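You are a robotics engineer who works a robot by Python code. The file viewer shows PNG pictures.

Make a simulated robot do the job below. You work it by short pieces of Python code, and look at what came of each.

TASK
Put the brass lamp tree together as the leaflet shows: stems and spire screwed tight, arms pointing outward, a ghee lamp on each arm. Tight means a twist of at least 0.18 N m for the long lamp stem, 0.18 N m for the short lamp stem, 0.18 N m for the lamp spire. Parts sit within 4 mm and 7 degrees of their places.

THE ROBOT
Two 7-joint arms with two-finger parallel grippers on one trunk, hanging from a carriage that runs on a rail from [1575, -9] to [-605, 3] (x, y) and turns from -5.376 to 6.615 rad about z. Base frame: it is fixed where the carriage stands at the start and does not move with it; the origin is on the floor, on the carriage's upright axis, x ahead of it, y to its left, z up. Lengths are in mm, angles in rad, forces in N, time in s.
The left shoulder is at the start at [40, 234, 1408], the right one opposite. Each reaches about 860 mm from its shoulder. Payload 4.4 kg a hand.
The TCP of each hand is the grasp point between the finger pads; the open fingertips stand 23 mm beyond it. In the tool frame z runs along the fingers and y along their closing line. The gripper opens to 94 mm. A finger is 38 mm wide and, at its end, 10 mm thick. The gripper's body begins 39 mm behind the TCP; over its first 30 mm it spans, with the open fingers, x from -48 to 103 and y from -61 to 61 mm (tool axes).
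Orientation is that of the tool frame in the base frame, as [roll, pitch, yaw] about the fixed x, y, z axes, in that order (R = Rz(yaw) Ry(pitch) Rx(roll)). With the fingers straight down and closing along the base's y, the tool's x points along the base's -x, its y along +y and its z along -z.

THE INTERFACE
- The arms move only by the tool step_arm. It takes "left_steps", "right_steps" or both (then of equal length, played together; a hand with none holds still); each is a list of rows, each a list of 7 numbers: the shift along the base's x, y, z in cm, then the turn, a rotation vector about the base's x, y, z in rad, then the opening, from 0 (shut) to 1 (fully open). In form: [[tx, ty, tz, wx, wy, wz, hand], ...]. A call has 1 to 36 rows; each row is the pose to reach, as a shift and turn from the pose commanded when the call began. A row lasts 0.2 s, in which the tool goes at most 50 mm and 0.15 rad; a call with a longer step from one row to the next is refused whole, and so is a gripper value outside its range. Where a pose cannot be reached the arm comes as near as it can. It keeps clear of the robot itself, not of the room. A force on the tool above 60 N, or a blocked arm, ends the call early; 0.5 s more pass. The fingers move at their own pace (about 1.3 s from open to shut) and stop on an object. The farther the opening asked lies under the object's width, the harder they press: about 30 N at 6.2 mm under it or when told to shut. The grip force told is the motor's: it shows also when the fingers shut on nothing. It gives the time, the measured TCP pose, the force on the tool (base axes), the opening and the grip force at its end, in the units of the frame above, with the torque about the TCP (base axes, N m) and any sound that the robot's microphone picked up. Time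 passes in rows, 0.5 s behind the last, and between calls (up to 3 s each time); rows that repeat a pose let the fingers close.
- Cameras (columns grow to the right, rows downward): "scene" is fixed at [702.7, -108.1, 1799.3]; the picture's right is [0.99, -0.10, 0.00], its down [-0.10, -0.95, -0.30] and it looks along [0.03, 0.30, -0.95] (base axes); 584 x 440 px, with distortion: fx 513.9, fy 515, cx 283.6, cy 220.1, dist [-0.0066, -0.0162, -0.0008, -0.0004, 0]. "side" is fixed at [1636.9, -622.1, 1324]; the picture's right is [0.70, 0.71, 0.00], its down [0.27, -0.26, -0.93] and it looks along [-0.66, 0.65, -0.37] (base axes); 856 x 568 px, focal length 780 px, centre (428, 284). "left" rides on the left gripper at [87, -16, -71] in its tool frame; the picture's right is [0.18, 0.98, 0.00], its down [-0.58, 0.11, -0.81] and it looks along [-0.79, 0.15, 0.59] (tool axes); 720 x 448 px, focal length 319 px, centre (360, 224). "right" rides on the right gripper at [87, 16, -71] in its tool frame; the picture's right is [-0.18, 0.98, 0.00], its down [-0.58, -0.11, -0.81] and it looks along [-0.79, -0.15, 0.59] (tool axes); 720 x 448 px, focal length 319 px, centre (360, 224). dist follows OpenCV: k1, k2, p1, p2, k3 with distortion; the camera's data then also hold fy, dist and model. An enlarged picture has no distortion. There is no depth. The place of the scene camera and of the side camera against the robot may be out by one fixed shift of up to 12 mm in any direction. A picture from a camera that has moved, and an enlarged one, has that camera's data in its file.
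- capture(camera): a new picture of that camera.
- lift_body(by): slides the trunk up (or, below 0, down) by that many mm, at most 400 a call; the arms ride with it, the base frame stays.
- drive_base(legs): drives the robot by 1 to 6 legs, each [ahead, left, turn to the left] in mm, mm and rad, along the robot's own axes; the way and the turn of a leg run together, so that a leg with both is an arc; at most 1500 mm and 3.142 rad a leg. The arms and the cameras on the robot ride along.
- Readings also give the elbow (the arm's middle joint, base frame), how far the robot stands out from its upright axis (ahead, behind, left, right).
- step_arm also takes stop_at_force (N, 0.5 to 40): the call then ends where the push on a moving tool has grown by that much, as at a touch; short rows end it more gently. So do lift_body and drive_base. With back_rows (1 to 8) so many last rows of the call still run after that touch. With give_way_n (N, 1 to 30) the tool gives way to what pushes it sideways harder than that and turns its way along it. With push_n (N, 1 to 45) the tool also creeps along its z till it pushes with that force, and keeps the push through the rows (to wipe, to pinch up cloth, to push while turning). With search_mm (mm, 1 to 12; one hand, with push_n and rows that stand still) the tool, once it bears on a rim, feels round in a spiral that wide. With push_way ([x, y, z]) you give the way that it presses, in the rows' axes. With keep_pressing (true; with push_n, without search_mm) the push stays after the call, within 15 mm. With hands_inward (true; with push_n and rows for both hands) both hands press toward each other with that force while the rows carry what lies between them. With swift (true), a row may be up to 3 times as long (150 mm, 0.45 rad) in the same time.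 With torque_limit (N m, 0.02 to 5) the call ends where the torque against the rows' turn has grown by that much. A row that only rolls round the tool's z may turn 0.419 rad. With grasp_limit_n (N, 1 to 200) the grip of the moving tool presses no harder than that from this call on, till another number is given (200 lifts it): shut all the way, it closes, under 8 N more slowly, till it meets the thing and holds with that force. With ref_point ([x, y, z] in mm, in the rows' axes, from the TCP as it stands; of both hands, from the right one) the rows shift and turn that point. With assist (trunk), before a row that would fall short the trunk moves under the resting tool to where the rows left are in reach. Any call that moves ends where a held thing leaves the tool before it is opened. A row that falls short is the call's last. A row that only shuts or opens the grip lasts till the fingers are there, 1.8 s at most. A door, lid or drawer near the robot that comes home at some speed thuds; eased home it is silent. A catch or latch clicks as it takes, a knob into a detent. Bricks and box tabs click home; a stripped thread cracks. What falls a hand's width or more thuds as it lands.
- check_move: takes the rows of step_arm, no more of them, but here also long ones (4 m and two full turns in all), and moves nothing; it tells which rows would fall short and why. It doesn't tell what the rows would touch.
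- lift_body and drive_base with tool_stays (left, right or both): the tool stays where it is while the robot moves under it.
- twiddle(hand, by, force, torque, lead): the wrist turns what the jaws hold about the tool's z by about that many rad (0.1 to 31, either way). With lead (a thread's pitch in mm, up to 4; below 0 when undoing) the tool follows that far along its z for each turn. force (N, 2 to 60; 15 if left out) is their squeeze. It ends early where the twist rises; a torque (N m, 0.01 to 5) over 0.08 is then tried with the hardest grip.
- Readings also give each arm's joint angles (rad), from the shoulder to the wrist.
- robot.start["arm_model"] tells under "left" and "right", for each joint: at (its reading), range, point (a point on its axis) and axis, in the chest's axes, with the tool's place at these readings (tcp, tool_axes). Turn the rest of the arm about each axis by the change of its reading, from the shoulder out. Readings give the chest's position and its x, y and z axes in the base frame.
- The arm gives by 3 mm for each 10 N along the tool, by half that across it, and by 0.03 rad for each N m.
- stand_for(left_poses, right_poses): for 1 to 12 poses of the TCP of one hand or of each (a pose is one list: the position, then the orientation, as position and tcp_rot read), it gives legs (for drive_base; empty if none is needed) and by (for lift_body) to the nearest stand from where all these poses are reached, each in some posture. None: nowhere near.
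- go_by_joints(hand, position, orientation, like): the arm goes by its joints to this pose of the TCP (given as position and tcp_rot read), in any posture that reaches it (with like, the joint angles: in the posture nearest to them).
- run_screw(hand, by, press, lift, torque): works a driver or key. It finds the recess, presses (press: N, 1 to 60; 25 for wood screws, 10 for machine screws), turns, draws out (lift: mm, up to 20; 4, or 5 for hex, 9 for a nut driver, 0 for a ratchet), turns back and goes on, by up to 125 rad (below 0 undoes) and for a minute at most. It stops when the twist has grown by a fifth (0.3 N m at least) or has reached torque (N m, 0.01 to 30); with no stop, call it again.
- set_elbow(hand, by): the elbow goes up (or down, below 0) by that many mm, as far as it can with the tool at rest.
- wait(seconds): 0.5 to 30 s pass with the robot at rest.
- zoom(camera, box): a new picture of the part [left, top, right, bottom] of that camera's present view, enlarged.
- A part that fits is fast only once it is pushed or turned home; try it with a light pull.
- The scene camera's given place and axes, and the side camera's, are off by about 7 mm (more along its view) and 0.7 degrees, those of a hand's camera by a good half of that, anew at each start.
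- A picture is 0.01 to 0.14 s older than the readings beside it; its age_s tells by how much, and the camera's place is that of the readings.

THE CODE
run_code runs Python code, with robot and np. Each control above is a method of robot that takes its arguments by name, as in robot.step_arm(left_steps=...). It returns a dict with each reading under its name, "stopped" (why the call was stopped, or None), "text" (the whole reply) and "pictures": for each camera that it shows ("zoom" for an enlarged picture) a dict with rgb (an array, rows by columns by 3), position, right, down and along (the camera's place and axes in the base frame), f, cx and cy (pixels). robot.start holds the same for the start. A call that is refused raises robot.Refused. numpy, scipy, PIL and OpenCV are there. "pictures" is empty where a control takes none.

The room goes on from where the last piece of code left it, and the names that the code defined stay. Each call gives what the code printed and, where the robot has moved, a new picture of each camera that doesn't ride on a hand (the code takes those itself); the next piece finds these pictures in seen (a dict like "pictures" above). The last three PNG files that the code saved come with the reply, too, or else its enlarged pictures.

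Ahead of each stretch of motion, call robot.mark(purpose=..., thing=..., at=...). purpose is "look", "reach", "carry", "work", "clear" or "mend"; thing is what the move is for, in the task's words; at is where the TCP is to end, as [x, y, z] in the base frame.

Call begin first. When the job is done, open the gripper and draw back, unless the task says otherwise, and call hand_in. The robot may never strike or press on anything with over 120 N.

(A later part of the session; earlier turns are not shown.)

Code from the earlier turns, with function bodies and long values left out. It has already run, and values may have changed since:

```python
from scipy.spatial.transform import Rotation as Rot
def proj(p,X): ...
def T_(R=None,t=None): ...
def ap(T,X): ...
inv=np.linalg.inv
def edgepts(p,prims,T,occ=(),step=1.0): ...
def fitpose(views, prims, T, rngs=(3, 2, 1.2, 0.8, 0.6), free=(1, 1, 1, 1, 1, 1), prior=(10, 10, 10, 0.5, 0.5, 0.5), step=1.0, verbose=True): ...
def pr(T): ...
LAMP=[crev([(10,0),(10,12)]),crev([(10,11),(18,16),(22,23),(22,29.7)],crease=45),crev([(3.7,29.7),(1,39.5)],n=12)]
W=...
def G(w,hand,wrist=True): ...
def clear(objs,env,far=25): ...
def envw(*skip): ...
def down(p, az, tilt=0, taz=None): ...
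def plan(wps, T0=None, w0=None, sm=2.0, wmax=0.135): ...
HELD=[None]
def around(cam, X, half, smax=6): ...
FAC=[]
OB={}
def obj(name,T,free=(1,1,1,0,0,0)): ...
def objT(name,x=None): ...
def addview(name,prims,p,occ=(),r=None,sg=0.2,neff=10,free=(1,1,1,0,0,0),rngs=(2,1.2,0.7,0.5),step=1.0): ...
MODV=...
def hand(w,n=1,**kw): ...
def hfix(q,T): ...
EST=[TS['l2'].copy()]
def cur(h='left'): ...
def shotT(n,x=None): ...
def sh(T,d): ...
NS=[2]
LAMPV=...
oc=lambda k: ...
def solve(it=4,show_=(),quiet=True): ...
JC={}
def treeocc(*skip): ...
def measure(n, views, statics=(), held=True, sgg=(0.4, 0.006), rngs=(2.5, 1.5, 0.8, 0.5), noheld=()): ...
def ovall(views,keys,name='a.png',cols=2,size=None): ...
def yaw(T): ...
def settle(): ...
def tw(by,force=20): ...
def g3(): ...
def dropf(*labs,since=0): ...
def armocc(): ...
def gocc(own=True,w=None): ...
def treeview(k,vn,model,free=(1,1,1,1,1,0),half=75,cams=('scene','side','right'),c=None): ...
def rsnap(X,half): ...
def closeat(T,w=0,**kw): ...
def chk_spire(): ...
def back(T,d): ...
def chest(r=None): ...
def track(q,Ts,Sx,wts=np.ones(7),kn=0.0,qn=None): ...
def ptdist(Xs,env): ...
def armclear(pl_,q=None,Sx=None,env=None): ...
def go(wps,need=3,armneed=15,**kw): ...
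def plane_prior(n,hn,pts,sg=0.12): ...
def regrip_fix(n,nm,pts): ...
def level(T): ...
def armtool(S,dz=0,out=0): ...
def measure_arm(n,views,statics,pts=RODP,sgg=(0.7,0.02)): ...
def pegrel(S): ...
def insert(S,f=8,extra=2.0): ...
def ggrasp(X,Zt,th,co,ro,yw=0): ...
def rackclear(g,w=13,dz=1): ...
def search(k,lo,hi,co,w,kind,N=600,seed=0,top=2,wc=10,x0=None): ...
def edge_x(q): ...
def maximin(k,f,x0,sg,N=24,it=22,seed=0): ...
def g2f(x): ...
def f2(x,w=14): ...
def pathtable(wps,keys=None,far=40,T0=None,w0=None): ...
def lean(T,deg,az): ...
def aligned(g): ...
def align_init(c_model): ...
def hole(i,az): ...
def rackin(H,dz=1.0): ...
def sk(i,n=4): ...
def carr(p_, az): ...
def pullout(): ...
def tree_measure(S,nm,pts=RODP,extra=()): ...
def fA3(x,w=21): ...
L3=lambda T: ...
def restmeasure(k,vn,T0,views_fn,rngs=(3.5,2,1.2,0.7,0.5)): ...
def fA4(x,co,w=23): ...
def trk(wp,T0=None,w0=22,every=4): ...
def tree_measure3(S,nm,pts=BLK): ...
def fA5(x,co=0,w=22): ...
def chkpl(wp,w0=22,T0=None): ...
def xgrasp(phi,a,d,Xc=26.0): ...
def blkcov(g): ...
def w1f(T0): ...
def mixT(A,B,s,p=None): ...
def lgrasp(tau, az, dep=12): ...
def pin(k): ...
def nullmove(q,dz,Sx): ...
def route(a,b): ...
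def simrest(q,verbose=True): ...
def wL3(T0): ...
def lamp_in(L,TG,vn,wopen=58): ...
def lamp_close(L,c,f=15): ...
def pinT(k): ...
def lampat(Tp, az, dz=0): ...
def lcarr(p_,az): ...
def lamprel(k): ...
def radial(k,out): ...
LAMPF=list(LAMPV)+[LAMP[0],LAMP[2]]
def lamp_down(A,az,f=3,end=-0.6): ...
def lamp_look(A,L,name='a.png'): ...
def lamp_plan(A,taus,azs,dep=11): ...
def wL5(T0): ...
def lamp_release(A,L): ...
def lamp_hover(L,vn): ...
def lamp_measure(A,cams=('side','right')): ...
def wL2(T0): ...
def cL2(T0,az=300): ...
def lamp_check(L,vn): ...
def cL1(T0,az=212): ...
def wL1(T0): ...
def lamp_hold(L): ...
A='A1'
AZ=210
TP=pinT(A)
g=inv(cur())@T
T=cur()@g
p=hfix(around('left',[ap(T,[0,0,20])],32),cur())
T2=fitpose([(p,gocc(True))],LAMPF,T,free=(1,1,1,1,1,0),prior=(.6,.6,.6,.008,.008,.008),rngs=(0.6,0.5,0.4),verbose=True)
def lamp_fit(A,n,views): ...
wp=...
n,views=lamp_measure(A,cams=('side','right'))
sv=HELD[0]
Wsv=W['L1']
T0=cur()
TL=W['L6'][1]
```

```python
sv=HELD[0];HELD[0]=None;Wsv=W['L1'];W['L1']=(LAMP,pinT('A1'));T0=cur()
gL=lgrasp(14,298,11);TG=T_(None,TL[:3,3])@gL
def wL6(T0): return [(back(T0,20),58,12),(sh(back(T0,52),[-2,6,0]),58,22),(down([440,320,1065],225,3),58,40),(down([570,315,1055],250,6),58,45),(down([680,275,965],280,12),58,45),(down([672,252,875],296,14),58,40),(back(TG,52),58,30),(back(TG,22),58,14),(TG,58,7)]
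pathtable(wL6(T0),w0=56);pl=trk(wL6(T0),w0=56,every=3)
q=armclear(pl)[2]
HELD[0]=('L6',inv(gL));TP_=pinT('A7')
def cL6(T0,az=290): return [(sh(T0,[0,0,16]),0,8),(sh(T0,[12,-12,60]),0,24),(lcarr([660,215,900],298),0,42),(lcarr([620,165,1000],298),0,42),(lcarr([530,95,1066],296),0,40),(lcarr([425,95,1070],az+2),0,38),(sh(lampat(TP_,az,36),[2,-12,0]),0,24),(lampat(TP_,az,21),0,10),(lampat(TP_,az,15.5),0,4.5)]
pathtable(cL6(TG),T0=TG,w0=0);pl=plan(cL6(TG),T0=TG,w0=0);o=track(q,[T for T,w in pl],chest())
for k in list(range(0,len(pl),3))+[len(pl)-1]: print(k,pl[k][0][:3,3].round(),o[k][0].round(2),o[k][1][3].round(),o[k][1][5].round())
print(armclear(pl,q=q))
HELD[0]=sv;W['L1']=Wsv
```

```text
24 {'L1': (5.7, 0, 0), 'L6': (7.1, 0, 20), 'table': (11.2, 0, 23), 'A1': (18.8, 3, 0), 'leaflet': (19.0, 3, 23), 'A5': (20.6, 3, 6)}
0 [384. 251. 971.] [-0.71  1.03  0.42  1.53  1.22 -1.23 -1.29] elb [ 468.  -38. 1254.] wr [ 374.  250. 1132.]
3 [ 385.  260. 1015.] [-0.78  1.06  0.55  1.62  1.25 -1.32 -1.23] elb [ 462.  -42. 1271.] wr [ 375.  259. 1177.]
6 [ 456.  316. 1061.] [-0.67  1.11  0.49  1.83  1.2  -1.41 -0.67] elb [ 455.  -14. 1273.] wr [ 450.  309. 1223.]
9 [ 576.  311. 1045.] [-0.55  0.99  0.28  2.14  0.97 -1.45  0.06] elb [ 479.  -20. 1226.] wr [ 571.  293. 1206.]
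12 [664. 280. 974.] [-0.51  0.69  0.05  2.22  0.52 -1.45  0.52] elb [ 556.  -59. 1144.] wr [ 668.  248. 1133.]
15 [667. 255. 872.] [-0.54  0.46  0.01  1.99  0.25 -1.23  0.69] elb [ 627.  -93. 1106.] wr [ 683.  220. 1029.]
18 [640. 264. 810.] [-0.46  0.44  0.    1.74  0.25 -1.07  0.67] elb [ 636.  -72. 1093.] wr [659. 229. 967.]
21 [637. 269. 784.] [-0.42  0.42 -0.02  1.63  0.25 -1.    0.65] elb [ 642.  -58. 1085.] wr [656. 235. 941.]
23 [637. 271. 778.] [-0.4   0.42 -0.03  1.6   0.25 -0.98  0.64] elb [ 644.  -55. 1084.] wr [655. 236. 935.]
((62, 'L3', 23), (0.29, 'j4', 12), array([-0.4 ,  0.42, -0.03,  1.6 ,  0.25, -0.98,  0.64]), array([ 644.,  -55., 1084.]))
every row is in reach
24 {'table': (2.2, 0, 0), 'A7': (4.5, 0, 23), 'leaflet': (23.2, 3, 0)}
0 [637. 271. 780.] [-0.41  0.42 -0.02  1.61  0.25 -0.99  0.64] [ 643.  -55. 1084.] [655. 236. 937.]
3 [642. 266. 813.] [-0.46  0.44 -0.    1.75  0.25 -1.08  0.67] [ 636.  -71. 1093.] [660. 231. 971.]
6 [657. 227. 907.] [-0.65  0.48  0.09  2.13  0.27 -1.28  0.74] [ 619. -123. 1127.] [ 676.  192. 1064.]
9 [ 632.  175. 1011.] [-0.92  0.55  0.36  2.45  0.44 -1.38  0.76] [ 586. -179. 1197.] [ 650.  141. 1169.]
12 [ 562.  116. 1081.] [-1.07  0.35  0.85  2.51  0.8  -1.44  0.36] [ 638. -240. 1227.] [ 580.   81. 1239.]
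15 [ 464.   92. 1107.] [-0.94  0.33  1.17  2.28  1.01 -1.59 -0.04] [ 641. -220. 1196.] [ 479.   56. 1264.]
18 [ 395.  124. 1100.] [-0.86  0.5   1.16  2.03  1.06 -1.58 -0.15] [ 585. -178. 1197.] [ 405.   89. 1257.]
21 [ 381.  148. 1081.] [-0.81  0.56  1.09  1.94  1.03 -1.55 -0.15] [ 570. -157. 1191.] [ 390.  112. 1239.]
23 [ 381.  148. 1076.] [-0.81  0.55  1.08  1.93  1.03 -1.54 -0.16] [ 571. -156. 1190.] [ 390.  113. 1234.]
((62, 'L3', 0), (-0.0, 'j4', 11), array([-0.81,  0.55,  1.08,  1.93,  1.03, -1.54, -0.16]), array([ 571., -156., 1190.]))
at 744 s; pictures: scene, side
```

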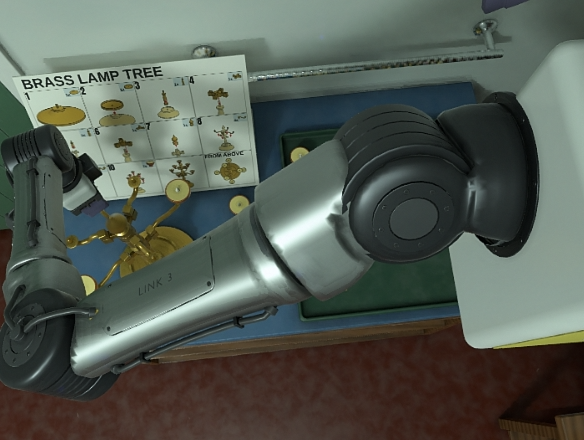

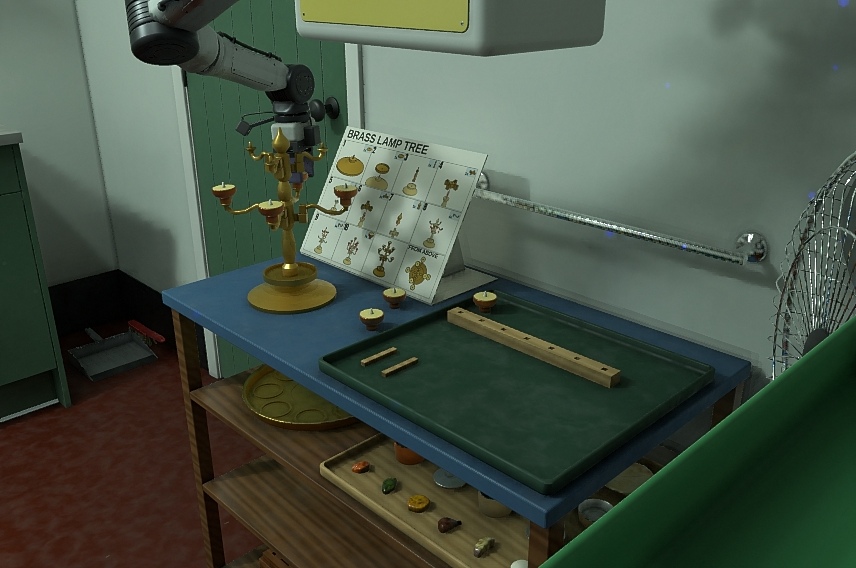

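```python
def lampfit_ms(p,T0,occ,pri=(1.5,1.5,1.5,.01,.01,.01)):
    best=None
    for a in(-1.2,0,1.2):
        for b in(-1,0,1):
            for c_ in(-1,0,1):
                Ti=sh(T0,a*p['along']+b*p['down']+c_*p['right'])
                try: T=fitpose([(p,occ)],LAMPF,Ti,free=(1,1,1,1,1,0),prior=pri,rngs=(0.7,0.5,0.4),verbose=False)
                except Exception: continue
                _,_,X,u,nn,sc=fitpose.D[0];e=np.abs(((proj(p,ap(T,X))-u)*nn).sum(1)/sc);s=(e<0.13).sum()-2*np.linalg.norm(T[:3,3]-T0[:3,3])**2
                if best is None or s>best[0]: best=(s,T)
    return best[1]
def lamp_release(A,L):
    robot.mark(purpose='clear',thing='ghee lamp on its arm',at=L3(back(cur(),44)))
    hand(56);HELD[0]=None;TP=pinT(A)
    p=hfix(around('left',[ap(TP,[0,0,-8]),ap(TP,[0,0,38])],18),cur());p['cam']='left'
    T=lampfit_ms(p,W[L][1],gocc(True)+treeocc(L),pri=(1.5,1.5,1.5,.04,.04,.04))
    W[L]=(LAMP,T);D=inv(TP)@T;tilt=np.degrees(np.arccos(np.clip(D[2,2],-1,1)));print('released: foot in pin frame',D[:3,3],'tilt',round(tilt,1));ovall([p],[L,A],'b.png')
    assert np.linalg.norm(D[:3,3])<3.5 and tilt<5
def lamp_check(L):
    MODV[L]=LAMPF;T0=W[L][1];p=hfix(around('left',[ap(T0,[0,0,20])],32),cur());p['cam']='left'
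    T=lampfit_ms(p,T0,gocc(True),pri=(1.5,1.5,1.5,.003,.003,.003));print('seen shift',(T[:3,3]-T0[:3,3]).round(2));W[L]=(LAMP,T)
    c=ap(inv(cur())@T,[0,0,26.3]);print('bowl in tool',c);ovall([p],[L]);return c
def lamp_hold(L):
    T0=W[L][1];p=hfix(around('left',[ap(T0,[0,0,20])],32),cur());p['cam']='left'
    T=lampfit_ms(p,T0,gocc(True),pri=(1,1,1,.008,.008,.008));print('shift in hand',(T[:3,3]-T0[:3,3]).round(2),pr(T)[1]);W[L]=(LAMP,T);HELD[0]=(L,inv(cur())@T);ovall([p],[L])
lamp_release('A1','L1')
robot.mark(purpose='reach',thing='fifth ghee lamp',at=L3(TG))
r=go(wL6(cur()),armneed=45,need=4)
c=lamp_check('L6')
```

```text
t 745.2 stop: None | pos [383.6 251.9 965.9] F [ 0.6 -0.4  0. ] M [-0.01 -0.04  0.02] w 56.3 gf 0.1 q [-0.69  1.03  0.4   1.52  1.22 -1.23 -1.29] elb [ 466.  -34. 1254.]
released: foot in pin frame [-0.46 -0.37  0.43] tilt 1.1
arm (62, 'L3', 23) (0.29, 'j4', 12) [-0.4   0.42 -0.03  1.6   0.25 -0.99  0.64] [ 644.  -55. 1084.]
rows 24 clear grip (5.6, 'L1', 0, 0) held (99,)
t 751.2 stop: None | pos [637.4 272.4 777.6] F [ 0.4  0.6 -0.3] M [ 0.   -0.02 -0.01] w 57.5 gf 0.1 q [-0.4   0.41 -0.01  1.59  0.24 -0.99  0.62] elb [ 646.  -55. 1083.]
   off [ 0.76  0.45 -0.13] [-0.04  0.13 -0.04]
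seen shift [ 0.01  0.3  -0.67]
bowl in tool [-0.1   0.09 12.67]
at 751 s; pictures: scene, side, b.png, a.png
```

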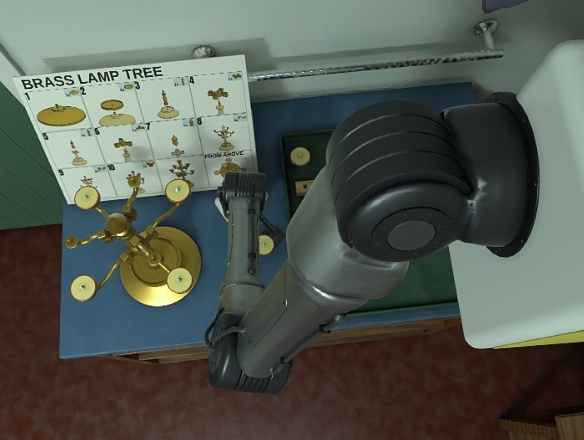

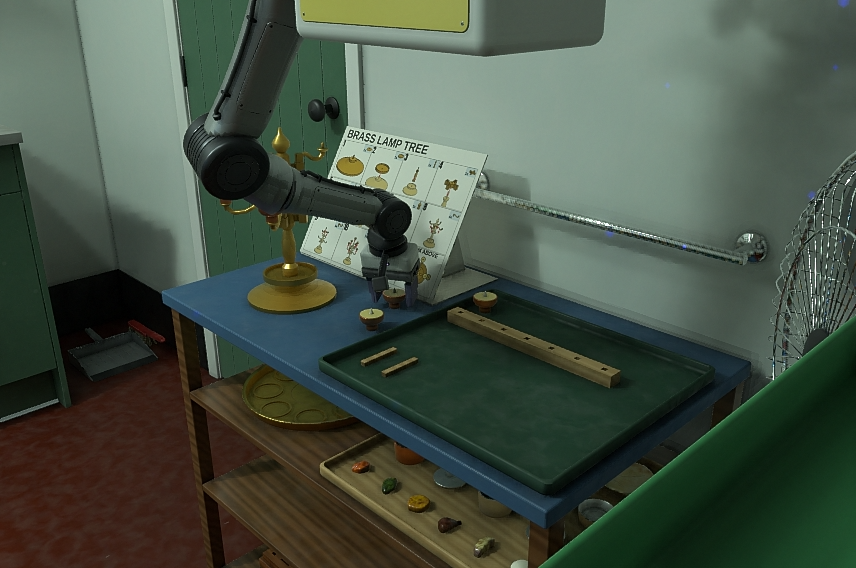

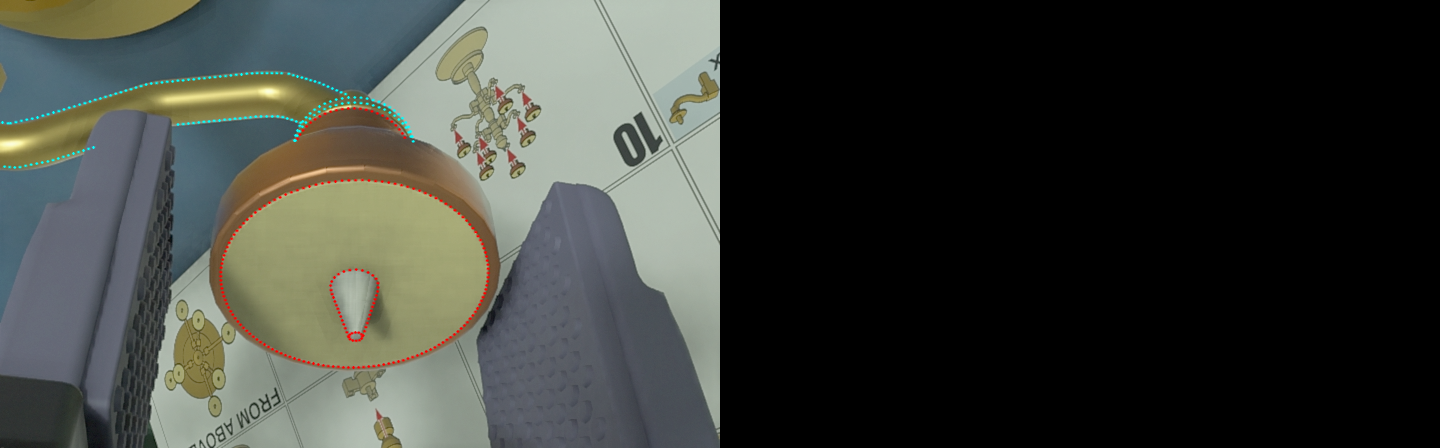

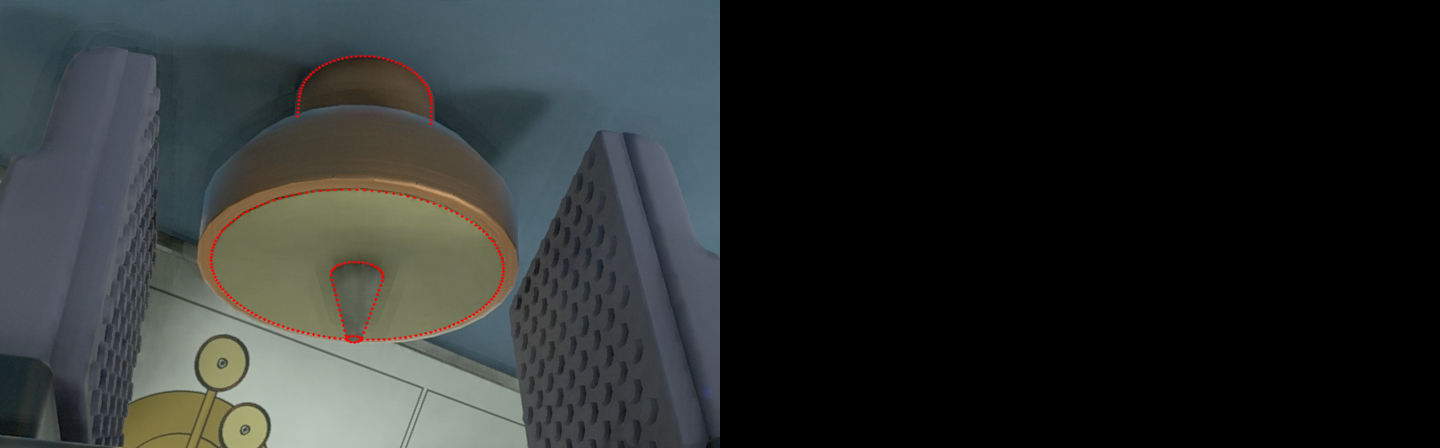

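```python
lamp_close('L6',c);lamp_hold('L6')
A='A7';AZ=280;T0=cur();TP=pinT(A)
wp=[(sh(T0,[0,0,16]),0,8),(sh(T0,[14,-10,60]),0,24),(lcarr([660,260,900],297),0,45),(lcarr([615,275,1010],294),0,45),(lcarr([500,280,1072],290),0,42),(lcarr([395,232,1072],284),0,38),(sh(lampat(TP,AZ,38),[-4,12,0]),0,26),(lampat(TP,AZ,22),0,10),(lampat(TP,AZ,15.5),0,4.5)]
pathtable(wp);pl=trk(wp,w0=0,every=4);print(clear([(G(56,'left'),lampat(TP,AZ,0)),(G(56,'left'),back(lampat(TP,AZ,0),30))],envw('L6','A7'),far=40))
```

```text
t 752.7 stop: None | pos [637.6 272.2 777.4] F [ 0.8 -0.5  0.4] M [ 0.02 -0.02  0.  ] w 42.1 gf 15.0 q [-0.4   0.41 -0.01  1.59  0.24 -0.99  0.62] elb [ 646.  -55. 1083.]
shift in hand [-0.3   0.08  0.31] [-0.21, -0.05, 0.0]
24 {'table': (1.8, 0, 0), 'A7': (4.5, 0, 23), 'leaflet': (23.1, 3, 0)}
0 [637. 271. 780.] [-0.41  0.41 -0.01  1.61  0.24 -0.99  0.63] elb [ 647.  -56. 1082.] wr [655. 237. 937.]
4 [650. 262. 840.] [-0.49  0.43  0.03  1.86  0.24 -1.15  0.67] elb [ 637.  -82. 1096.] wr [668. 228. 997.]
8 [ 636.  266. 1001.] [-0.58  0.58  0.23  2.3   0.46 -1.53  0.71] elb [ 582.  -89. 1135.] wr [ 653.  230. 1158.]
12 [ 515.  274. 1101.] [-0.67  0.77  0.69  2.23  0.89 -1.59  0.45] elb [ 520.  -84. 1195.] wr [ 529.  237. 1258.]
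16 [ 395.  216. 1108.] [-0.82  0.74  1.    1.96  1.09 -1.51 -0.06] elb [ 522. -124. 1222.] wr [ 403.  178. 1265.]
20 [ 379.  151. 1087.] [-0.91  0.61  1.08  1.92  1.14 -1.47 -0.29] elb [ 553. -165. 1220.] wr [ 382.  113. 1244.]
23 [ 381.  148. 1076.] [-0.9   0.6   1.07  1.91  1.13 -1.46 -0.3 ] elb [ 557. -166. 1216.] wr [ 383.  110. 1234.]
((64, 'L3', 0), (0.17, 'j4', 9), array([-0.9 ,  0.6 ,  1.07,  1.91,  1.13, -1.46, -0.3 ]), array([ 557., -166., 1216.]))
every row is in reach
(24.5, 'spire', 3)
at 753 s; pictures: scene, side, a.png
```

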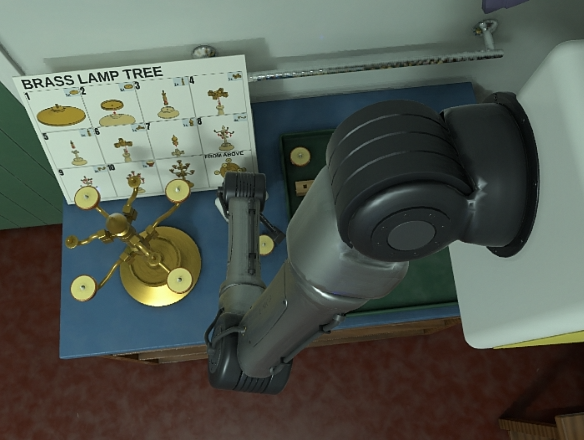

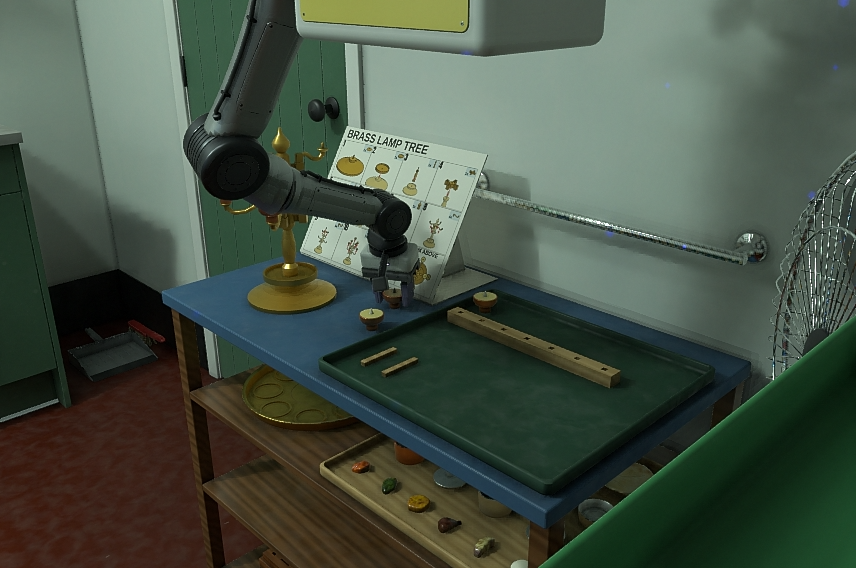

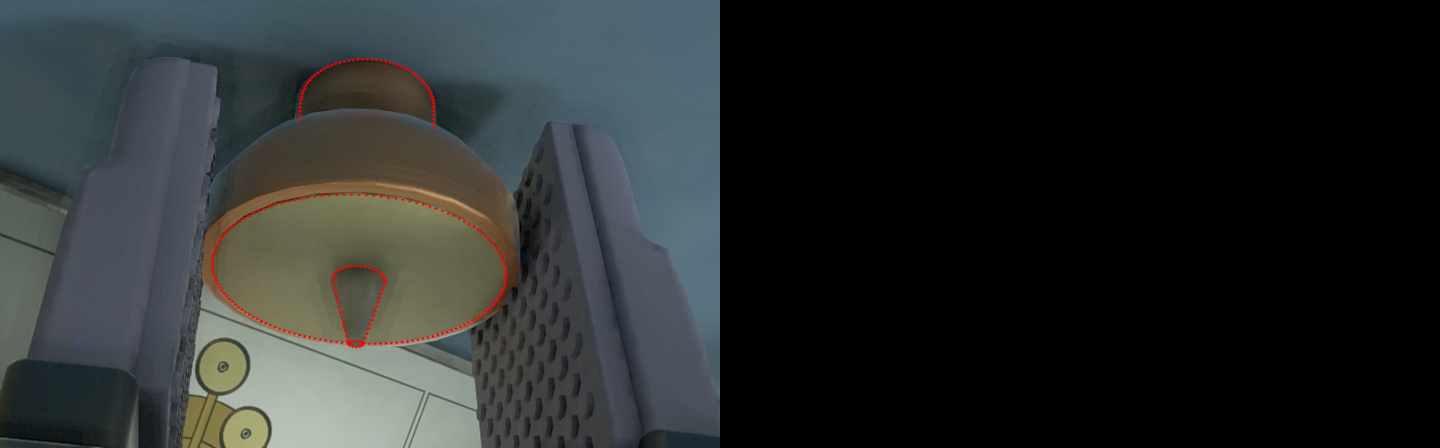

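```python
robot.mark(purpose='carry',thing='fifth ghee lamp onto an upper arm',at=L3(lampat(TP,AZ,0)))
r=go(wp,armneed=50)
n,views=lamp_measure(A,cams=('side','right'));D=lamp_fit(A,n,views)
```

```text
arm (64, 'L3', 0) (0.17, 'j4', 9) [-0.9   0.6   1.07  1.91  1.13 -1.46 -0.3 ] [ 557. -166. 1216.]
rows 24 clear grip (12.2, 'table', 3, 0) held (4.5, 'A7', 0, 23)
t 757.7 stop: None | pos [ 380.3  147.8 1076.9] F [ 1.  -0.4 -0.4] M [-0.02 -0.05  0.02] w 42.1 gf 14.9 q [-0.86  0.58  1.07  1.91  1.1  -1.49 -0.32] elb [ 561. -160. 1209.]
   off [-0.59  0.54  0.65] [-0.09  0.26  0.02]
bad [('A7Fleft', 3.6)]
left [-1.52  4.79 -4.49] [-0.04 -0.35  0.03] sd [0.07 0.1  0.08] [0.03 0.03 0.02]
oL6l78 ([380.28, 151.28, 1038.62], [0.4, -1.11, -18.0]) [0.29 0.24 0.18]
l78 [-0.36  0.31  0.19] [0.23 0.24 0.21]
lamp foot in pin frame [ 0.63 -0.71 16.03] tilt [-0.07  0.58]
at 758 s; pictures: scene, side, a.png
```

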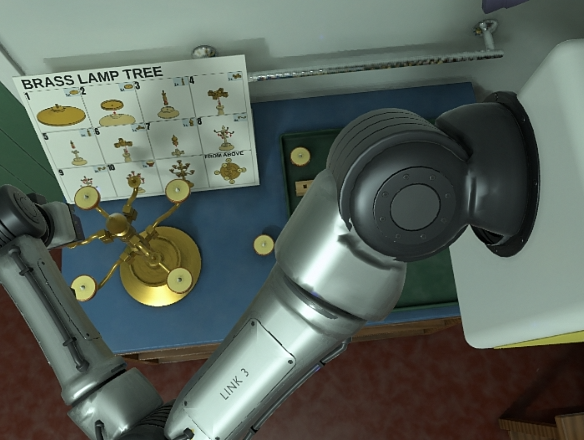

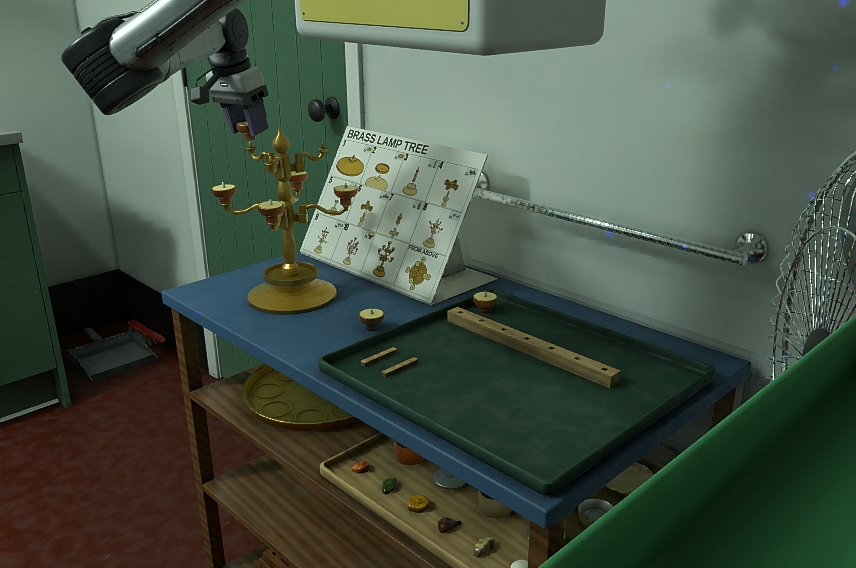

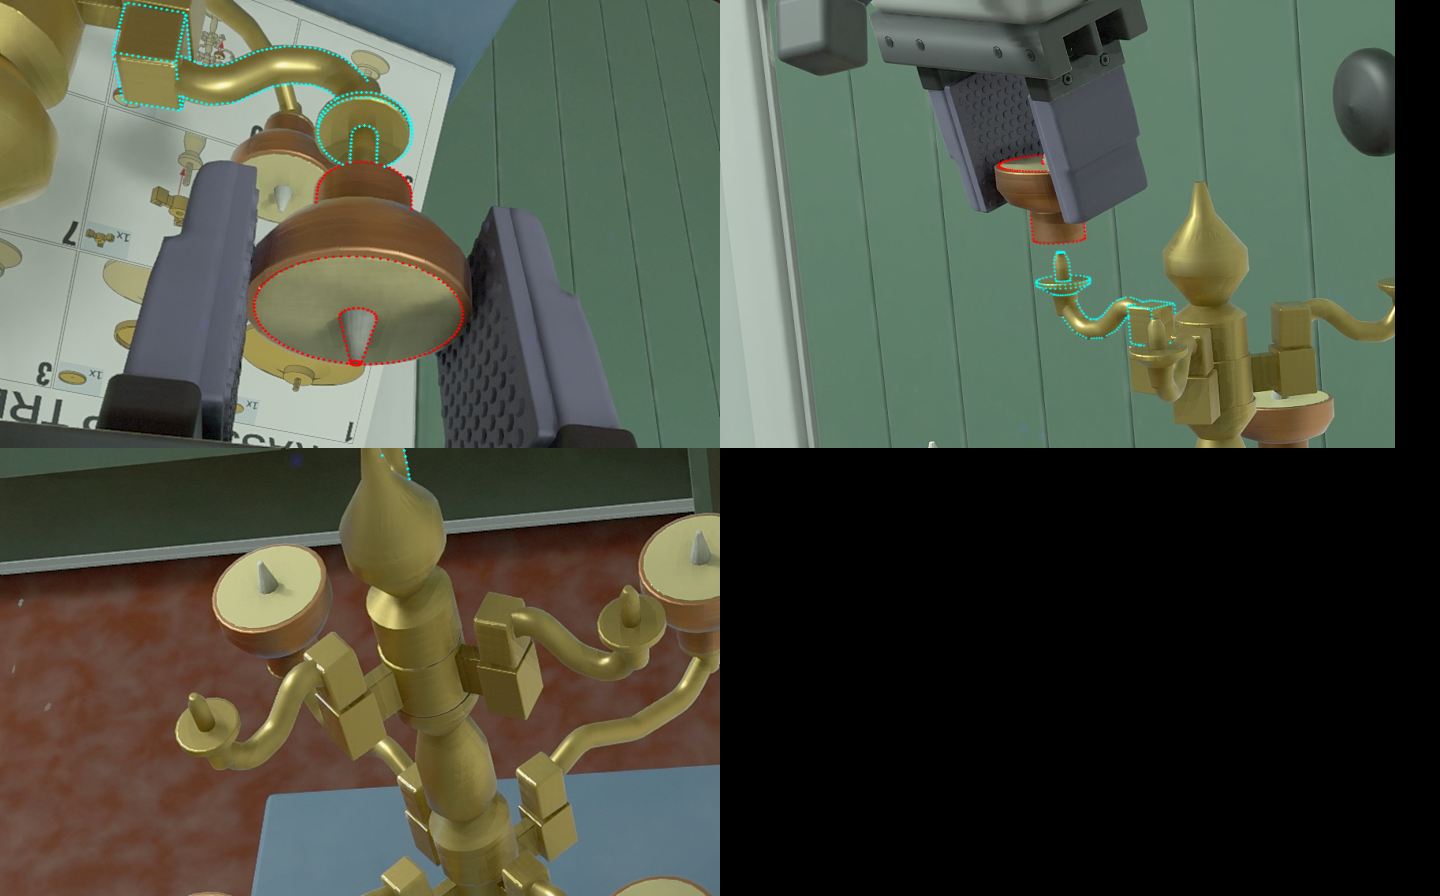

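```python
r=lamp_down(A,AZ);vs=lamp_look(A,'L6')
sv=HELD[0];HELD[0]=None;Wsv=W['L6'];W['L6']=(LAMP,pinT('A7'));T0=cur()
TL=W['L4'][1];print(pr(TL))
for tau,az in((6,330),(6,345),(6,360)): TG=T_(None,TL[:3,3])@lgrasp(tau,az,10);print(tau,az,[clear([(G(58,'left'),TG),(G(58,'left'),back(TG,40)),(G(58,'left'),back(TG,70))],{k:v},far=50) for k,v in envw('L4').items() if k in('leaflet','rack','rim','rail')])
lamp_plan('A5',(6,),(300,320,340,360))
gL=lgrasp(6,350,10);TG=T_(None,TL[:3,3])@gL
def wL4(T0): return [(back(T0,20),58,12),(back(T0,50),58,22),(down([420,215,1125],288,8),58,40),(down([540,275,1105],305,4),58,45),(down([670,315,975],328,4),58,48),(down([765,355,870],346,6),58,45),(back(TG,52),58,30),(back(TG,22),58,14),(TG,58,7)]
pathtable(wL4(T0),w0=56);pl=trk(wL4(T0),w0=56,every=3)
HELD[0]=sv;W['L6']=Wsv
```

```text
arm (147, 'spire', 11) (0.29, 'j1', 0) [-0.85  0.58  1.04  1.88  1.08 -1.47 -0.33] [ 565. -160. 1202.]
rows 11 clear grip (99,) held (99,)
t 760.2 stop: None | pos [ 380.7  147.5 1059.7] F [-1.5  0.2  2.9] M [0.07 0.03 0.01] w 42.1 gf 14.2 q [-0.85  0.57  1.03  1.88  1.08 -1.47 -0.33] elb [ 566. -160. 1202.]
   off [-0.74 -1.09  0.18] [0.09 0.03 0.11]
lamp foot in pin frame [ 0.28  0.26 -0.54] tilt [-0.    0.03]
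([777.22, 367.85, 745.45], [0.0, 0.0, 0.0])
6 330 [(2.0, 'rim', 0), (10.9, 'rack', 0), (49.2, 'leaflet', 8), (50, None, None)]
6 345 [(5.2, 'rim', 0), (11.7, 'rack', 0), (49.2, 'leaflet', 8), (49.0, 'rail', 7)]
6 360 [(14.2, 'rim', 3), (15.0, 'rack', 1), (50, None, None), (43.9, 'rail', 12)]
6 [(300, 22.4, 'spire'), (320, 19.2, 'spire'), (340, 24.7, 'spire'), (360, 20.8, 'spire')]
25 {'L6': (5.9, 3, 0), 'L4': (7.0, 3, 21), 'rim': (8.2, 0, 24), 'rack': (12.6, 0, 22), 'tray': (14.4, 0, 24), 'A7': (17.6, 0, 0), 'spire': (20.4, 3, 4), 'table': (20.4, 0, 24)}
0 [ 381.  147. 1063.] [-0.85  0.58  1.04  1.89  1.08 -1.47 -0.33] elb [ 564. -161. 1204.] wr [ 384.  111. 1221.]
3 [ 385.  144. 1103.] [-0.89  0.59  1.12  1.96  1.13 -1.55 -0.27] elb [ 558. -166. 1217.] wr [ 388.  109. 1261.]
6 [ 441.  224. 1121.] [-0.76  0.75  0.93  2.09  1.04 -1.7   0.22] elb [ 519. -108. 1214.] wr [ 448.  204. 1281.]
9 [ 551.  278. 1090.] [-0.54  0.8   0.52  2.23  0.9  -1.78  0.85] elb [ 515.  -49. 1186.] wr [ 558.  268. 1251.]
12 [648. 308. 997.] [-0.32  0.63  0.09  2.15  0.57 -1.75  1.25] elb [ 574.  -12. 1118.] wr [ 657.  302. 1159.]
15 [735. 342. 903.] [-0.17  0.37 -0.14  1.91  0.25 -1.66  1.51] elb [ 665.   21. 1063.] wr [ 749.  337. 1065.]
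18 [782. 366. 830.] [-0.08  0.22 -0.21  1.62  0.1  -1.51  1.65] elb [ 723.   50. 1045.] wr [799. 363. 991.]
21 [780. 367. 798.] [-0.06  0.21 -0.21  1.5   0.09 -1.41  1.65] elb [ 728.   56. 1044.] wr [797. 364. 959.]
24 [779. 368. 785.] [-0.05  0.21 -0.22  1.45  0.09 -1.37  1.65] elb [ 730.   60. 1044.] wr [795. 365. 946.]
24 [779. 368. 785.] [-0.05  0.21 -0.22  1.45  0.09 -1.37  1.65] elb [ 730.   60. 1044.] wr [795. 365. 946.]
((75, 'A6', 13), (0.23, 'j6', 9), array([-0.05,  0.21, -0.22,  1.45,  0.09, -1.37,  1.65]), array([ 730.,   60., 1044.]))
every row is in reach
at 762 s; pictures: scene, side, a.png
```

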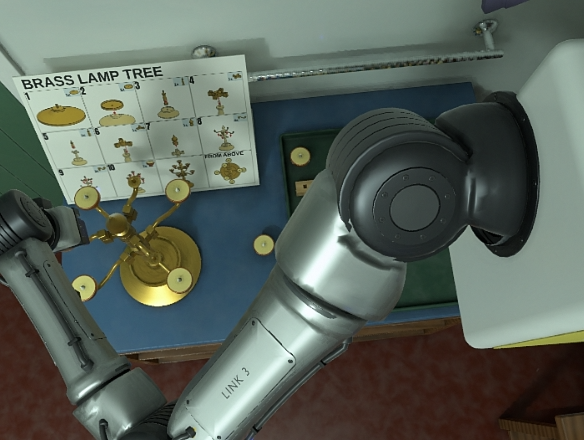

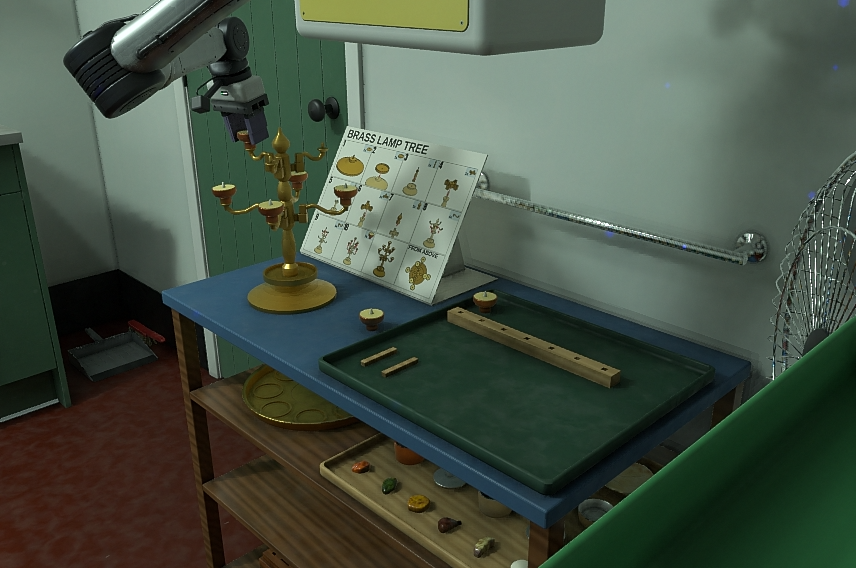

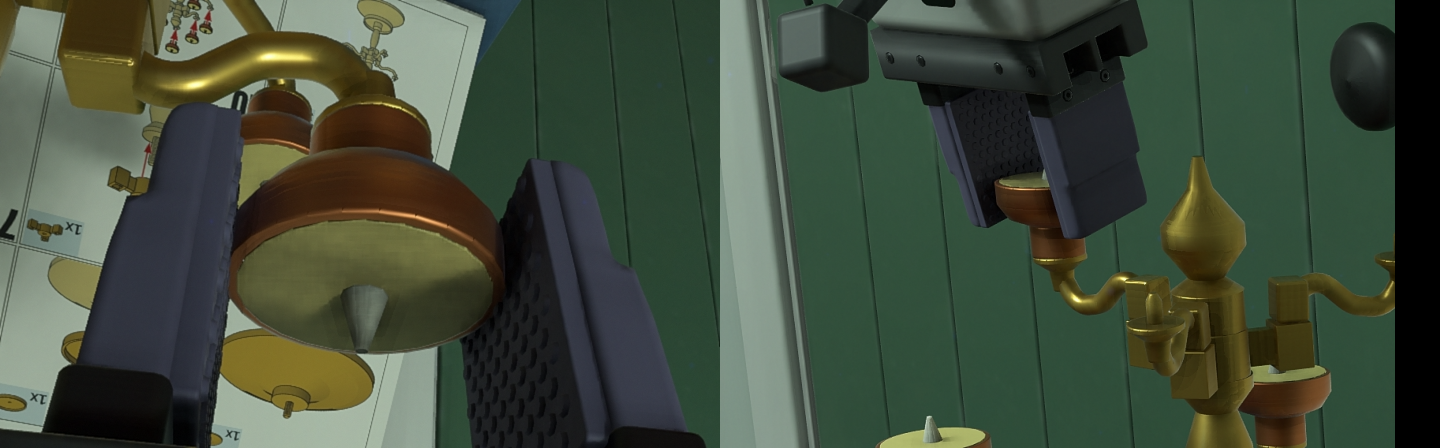

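```python
gL=lgrasp(6,355,10);TG=T_(None,TL[:3,3])@gL
lamp_release('A7','L6')
robot.mark(purpose='reach',thing='sixth ghee lamp',at=L3(TG))
wp=wL4(cur());wp[5]=(down([765,355,870],350,6),58,45)
r=go(wp,armneed=45,need=4)
c=lamp_check('L4')
```

```text
t 762.8 stop: None | pos [ 382.7  147.  1060.2] F [ 0.1  0.2 -0.8] M [ 0.02 -0.05  0.01] w 56.6 gf 0.0 q [-0.85  0.57  1.03  1.88  1.08 -1.46 -0.33] elb [ 566. -160. 1202.]
released: foot in pin frame [ 0.36 -0.19  0.81] tilt 1.3
arm (75, 'A6', 13) (0.23, 'j6', 9) [-0.05  0.19 -0.19  1.44  0.07 -1.38  1.71] [ 736.   60. 1043.]
rows 25 clear grip (5.3, 'L6', 0, 0) held (99,)
t 768.7 stop: None | pos [779.2 366.7 782.4] F [0.3 1.1 0.1] M [ 0.01 -0.03 -0.03] w 58.5 gf 0.0 q [-0.04  0.22 -0.23  1.45  0.1  -1.37  1.75] elb [ 724.   62. 1042.]
   off [ 0.69 -0.75 -1.04] [ 0.01  0.01 -0.21]
seen shift [0.02 0.94 0.51]
bowl in tool [-0.46 -1.13 12.23]
at 769 s; pictures: scene, side, b.png, a.png
```

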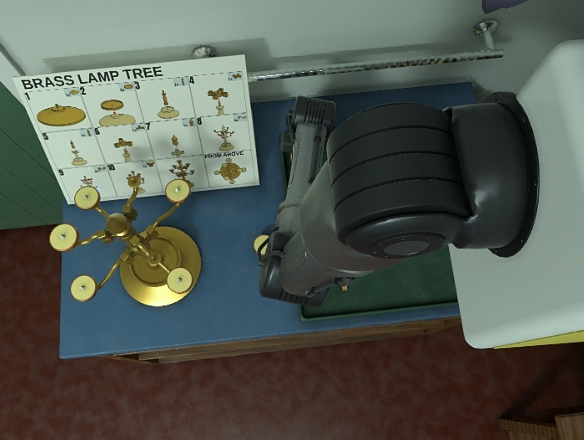

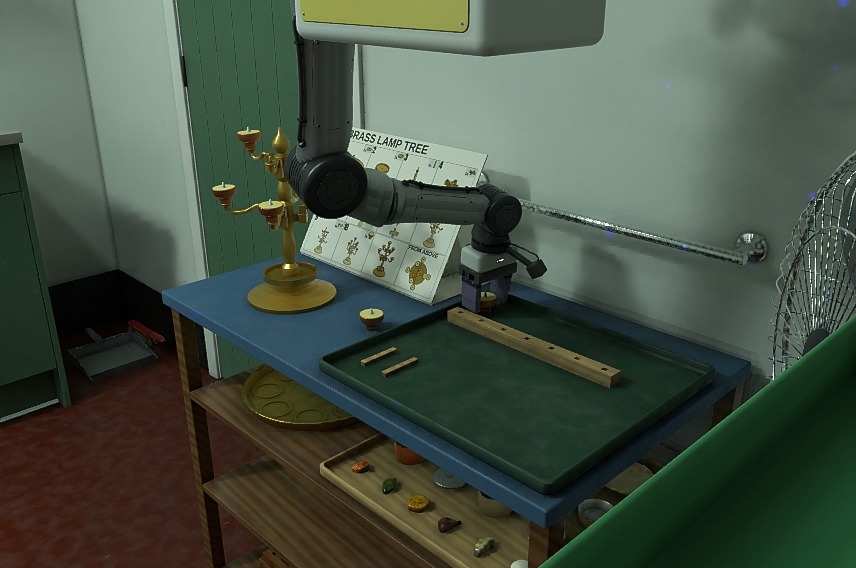

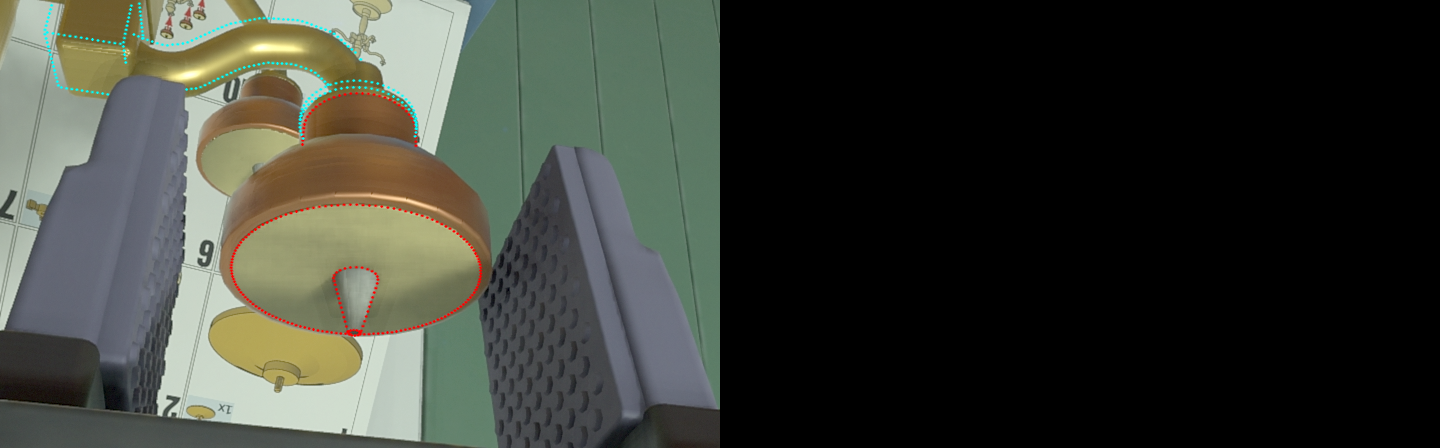

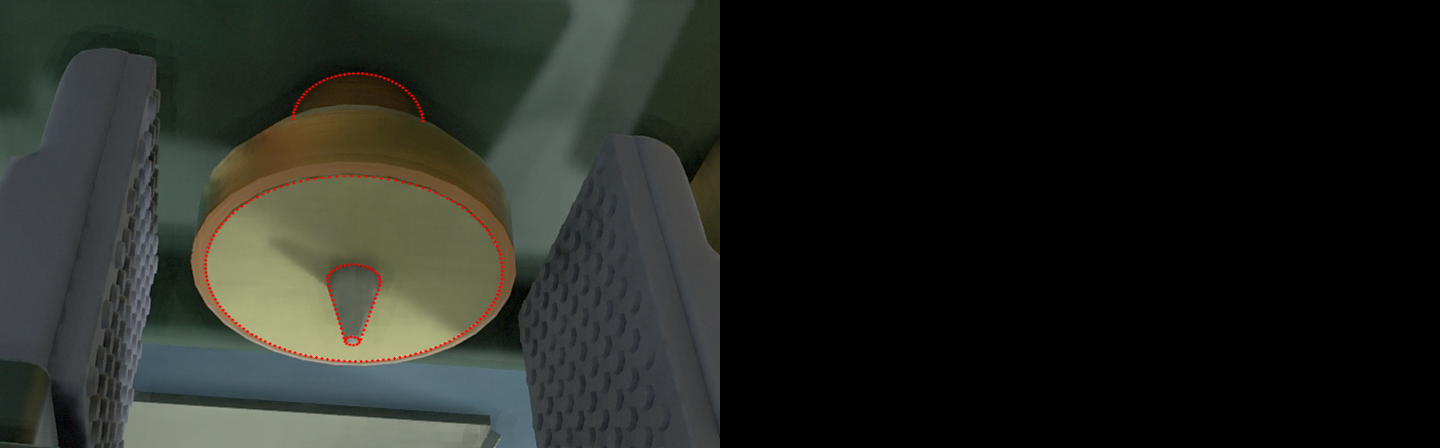

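```python
print(pr(cur()) if False else cur())
print(c)
```

```text
[[  0.99  -0.09  -0.1  778.78]
 [ -0.09  -1.     0.01 367.51]
 [ -0.1   -0.    -0.99 784.37]
 [  0.     0.     0.     1.  ]]
[-0.46 -1.13 12.23]
at 769 s; pictures: none, as the robot has not moved
```

```python
L='L4'
lamp_close(L,c); lamp_hold(L)
A='A5';TP=pinT(A);print(TP[:3,3])
T0=cur()
for AZ in (335,340,345):
    wp=[(sh(T0,[0,0,16]),0,8),(sh(T0,[-8,-6,60]),0,24),(lcarr([670,315,940],350),0,45),(lcarr([560,270,1060],AZ),0,42),(sh(lampat(TP,AZ,38),[12,4,0]),0,26),(lampat(TP,AZ,22),0,10),(lampat(TP,AZ,15.5),0,4.5)]
    print('AZ',AZ);pathtable(wp); trk(wp,w0=0)
```

```text
t 770.1 stop: None | pos [779.7 367.8 782.5] F [ 0.  -0.2  0.1] M [0.   0.02 0.03] w 42.8 gf 14.0 q [-0.04  0.22 -0.23  1.44  0.1  -1.37  1.75] elb [ 727.   63. 1045.]
shift in hand [-0.43 -0.14 -0.24] [0.05, -0.03, -0.0]
[ 482.86  240.99 1022.71]
AZ 335
20 {'tray': (2.4, 0, 0), 'A5': (4.5, 0, 19), 'table': (8.4, 0, 0), 'rim': (11.9, 1, 0), 'rack': (19.1, 1, 0)}
0 [779. 369. 786.] [-0.04  0.22 -0.23  1.45  0.1  -1.38  1.75] elb [ 726.   62. 1044.] wr [796. 367. 948.]
4 [764. 359. 850.] [-0.1   0.27 -0.19  1.7   0.14 -1.57  1.74] elb [ 704.   42. 1049.] wr [ 781.  358. 1011.]
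8 [666. 312. 985.] [-0.27  0.53  0.05  2.14  0.43 -1.82  1.63] elb [ 608.   -5. 1093.] wr [ 682.  309. 1146.]
12 [ 558.  268. 1093.] [-0.59  0.84  0.51  2.28  0.88 -1.78  1.42] elb [ 506.  -54. 1199.] wr [ 574.  261. 1255.]
16 [ 489.  242. 1088.] [-0.73  0.81  0.7   2.16  0.92 -1.7   1.19] elb [ 508.  -88. 1215.] wr [ 505.  237. 1249.]
19 [ 485.  241. 1077.] [-0.73  0.8   0.69  2.13  0.9  -1.67  1.17] elb [ 511.  -90. 1213.] wr [ 501.  236. 1238.]
((79, 'A6', 8), (0.17, 'j6', 9), array([-0.73,  0.8 ,  0.69,  2.13,  0.9 , -1.67,  1.17]), array([ 511.,  -90., 1213.]))
every row is in reach
AZ 340
20 {'tray': (2.4, 0, 0), 'A5': (4.5, 0, 19), 'table': (8.4, 0, 0), 'rim': (11.9, 1, 0), 'rack': (19.1, 1, 0)}
0 [779. 369. 786.] [-0.04  0.22 -0.23  1.45  0.1  -1.38  1.75] elb [ 726.   62. 1044.] wr [796. 367. 948.]
4 [764. 359. 850.] [-0.1   0.27 -0.19  1.7   0.14 -1.57  1.74] elb [ 704.   42. 1049.] wr [ 781.  358. 1011.]
8 [666. 312. 985.] [-0.27  0.52  0.05  2.14  0.43 -1.83  1.64] elb [ 609.   -5. 1092.] wr [ 682.  309. 1146.]
12 [ 558.  268. 1093.] [-0.58  0.84  0.5   2.28  0.87 -1.8   1.5 ] elb [ 506.  -52. 1198.] wr [ 574.  263. 1255.]
16 [ 489.  242. 1088.] [-0.73  0.82  0.7   2.16  0.92 -1.71  1.28] elb [ 507.  -87. 1216.] wr [ 505.  239. 1249.]
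19 [ 485.  241. 1077.] [-0.73  0.81  0.68  2.13  0.9  -1.68  1.27] elb [ 509.  -89. 1214.] wr [ 502.  237. 1238.]
((79, 'A6', 8), (0.16, 'j6', 9), array([-0.73,  0.81,  0.68,  2.13,  0.9 , -1.68,  1.27]), array([ 509.,  -89., 1214.]))
every row is in reach
AZ 345
20 {'tray': (2.4, 0, 0), 'A5': (4.5, 0, 19), 'table': (8.4, 0, 0), 'rim': (11.9, 1, 0), 'rack': (19.1, 1, 0)}
0 [779. 369. 786.] [-0.04  0.22 -0.23  1.45  0.1  -1.38  1.75] elb [ 726.   62. 1044.] wr [796. 367. 948.]
4 [764. 359. 850.] [-0.1   0.27 -0.19  1.7   0.14 -1.57  1.74] elb [ 704.   42. 1049.] wr [ 781.  358. 1011.]
8 [666. 312. 985.] [-0.27  0.52  0.06  2.14  0.43 -1.83  1.64] elb [ 610.   -5. 1092.] wr [ 682.  310. 1146.]
12 [ 558.  268. 1093.] [-0.57  0.84  0.5   2.28  0.87 -1.81  1.58] elb [ 506.  -50. 1197.] wr [ 575.  264. 1255.]
16 [ 489.  243. 1088.] [-0.73  0.82  0.69  2.15  0.92 -1.71  1.38] elb [ 506.  -85. 1217.] wr [ 506.  240. 1249.]
19 [ 485.  241. 1077.] [-0.73  0.82  0.68  2.13  0.9  -1.68  1.36] elb [ 508.  -87. 1215.] wr [ 502.  239. 1238.]
((79, 'A6', 8), (0.16, 'j6', 10), array([-0.73,  0.82,  0.68,  2.13,  0.9 , -1.68,  1.36]), array([ 508.,  -87., 1215.]))
every row is in reach
at 770 s; pictures: scene, side, a.png
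```

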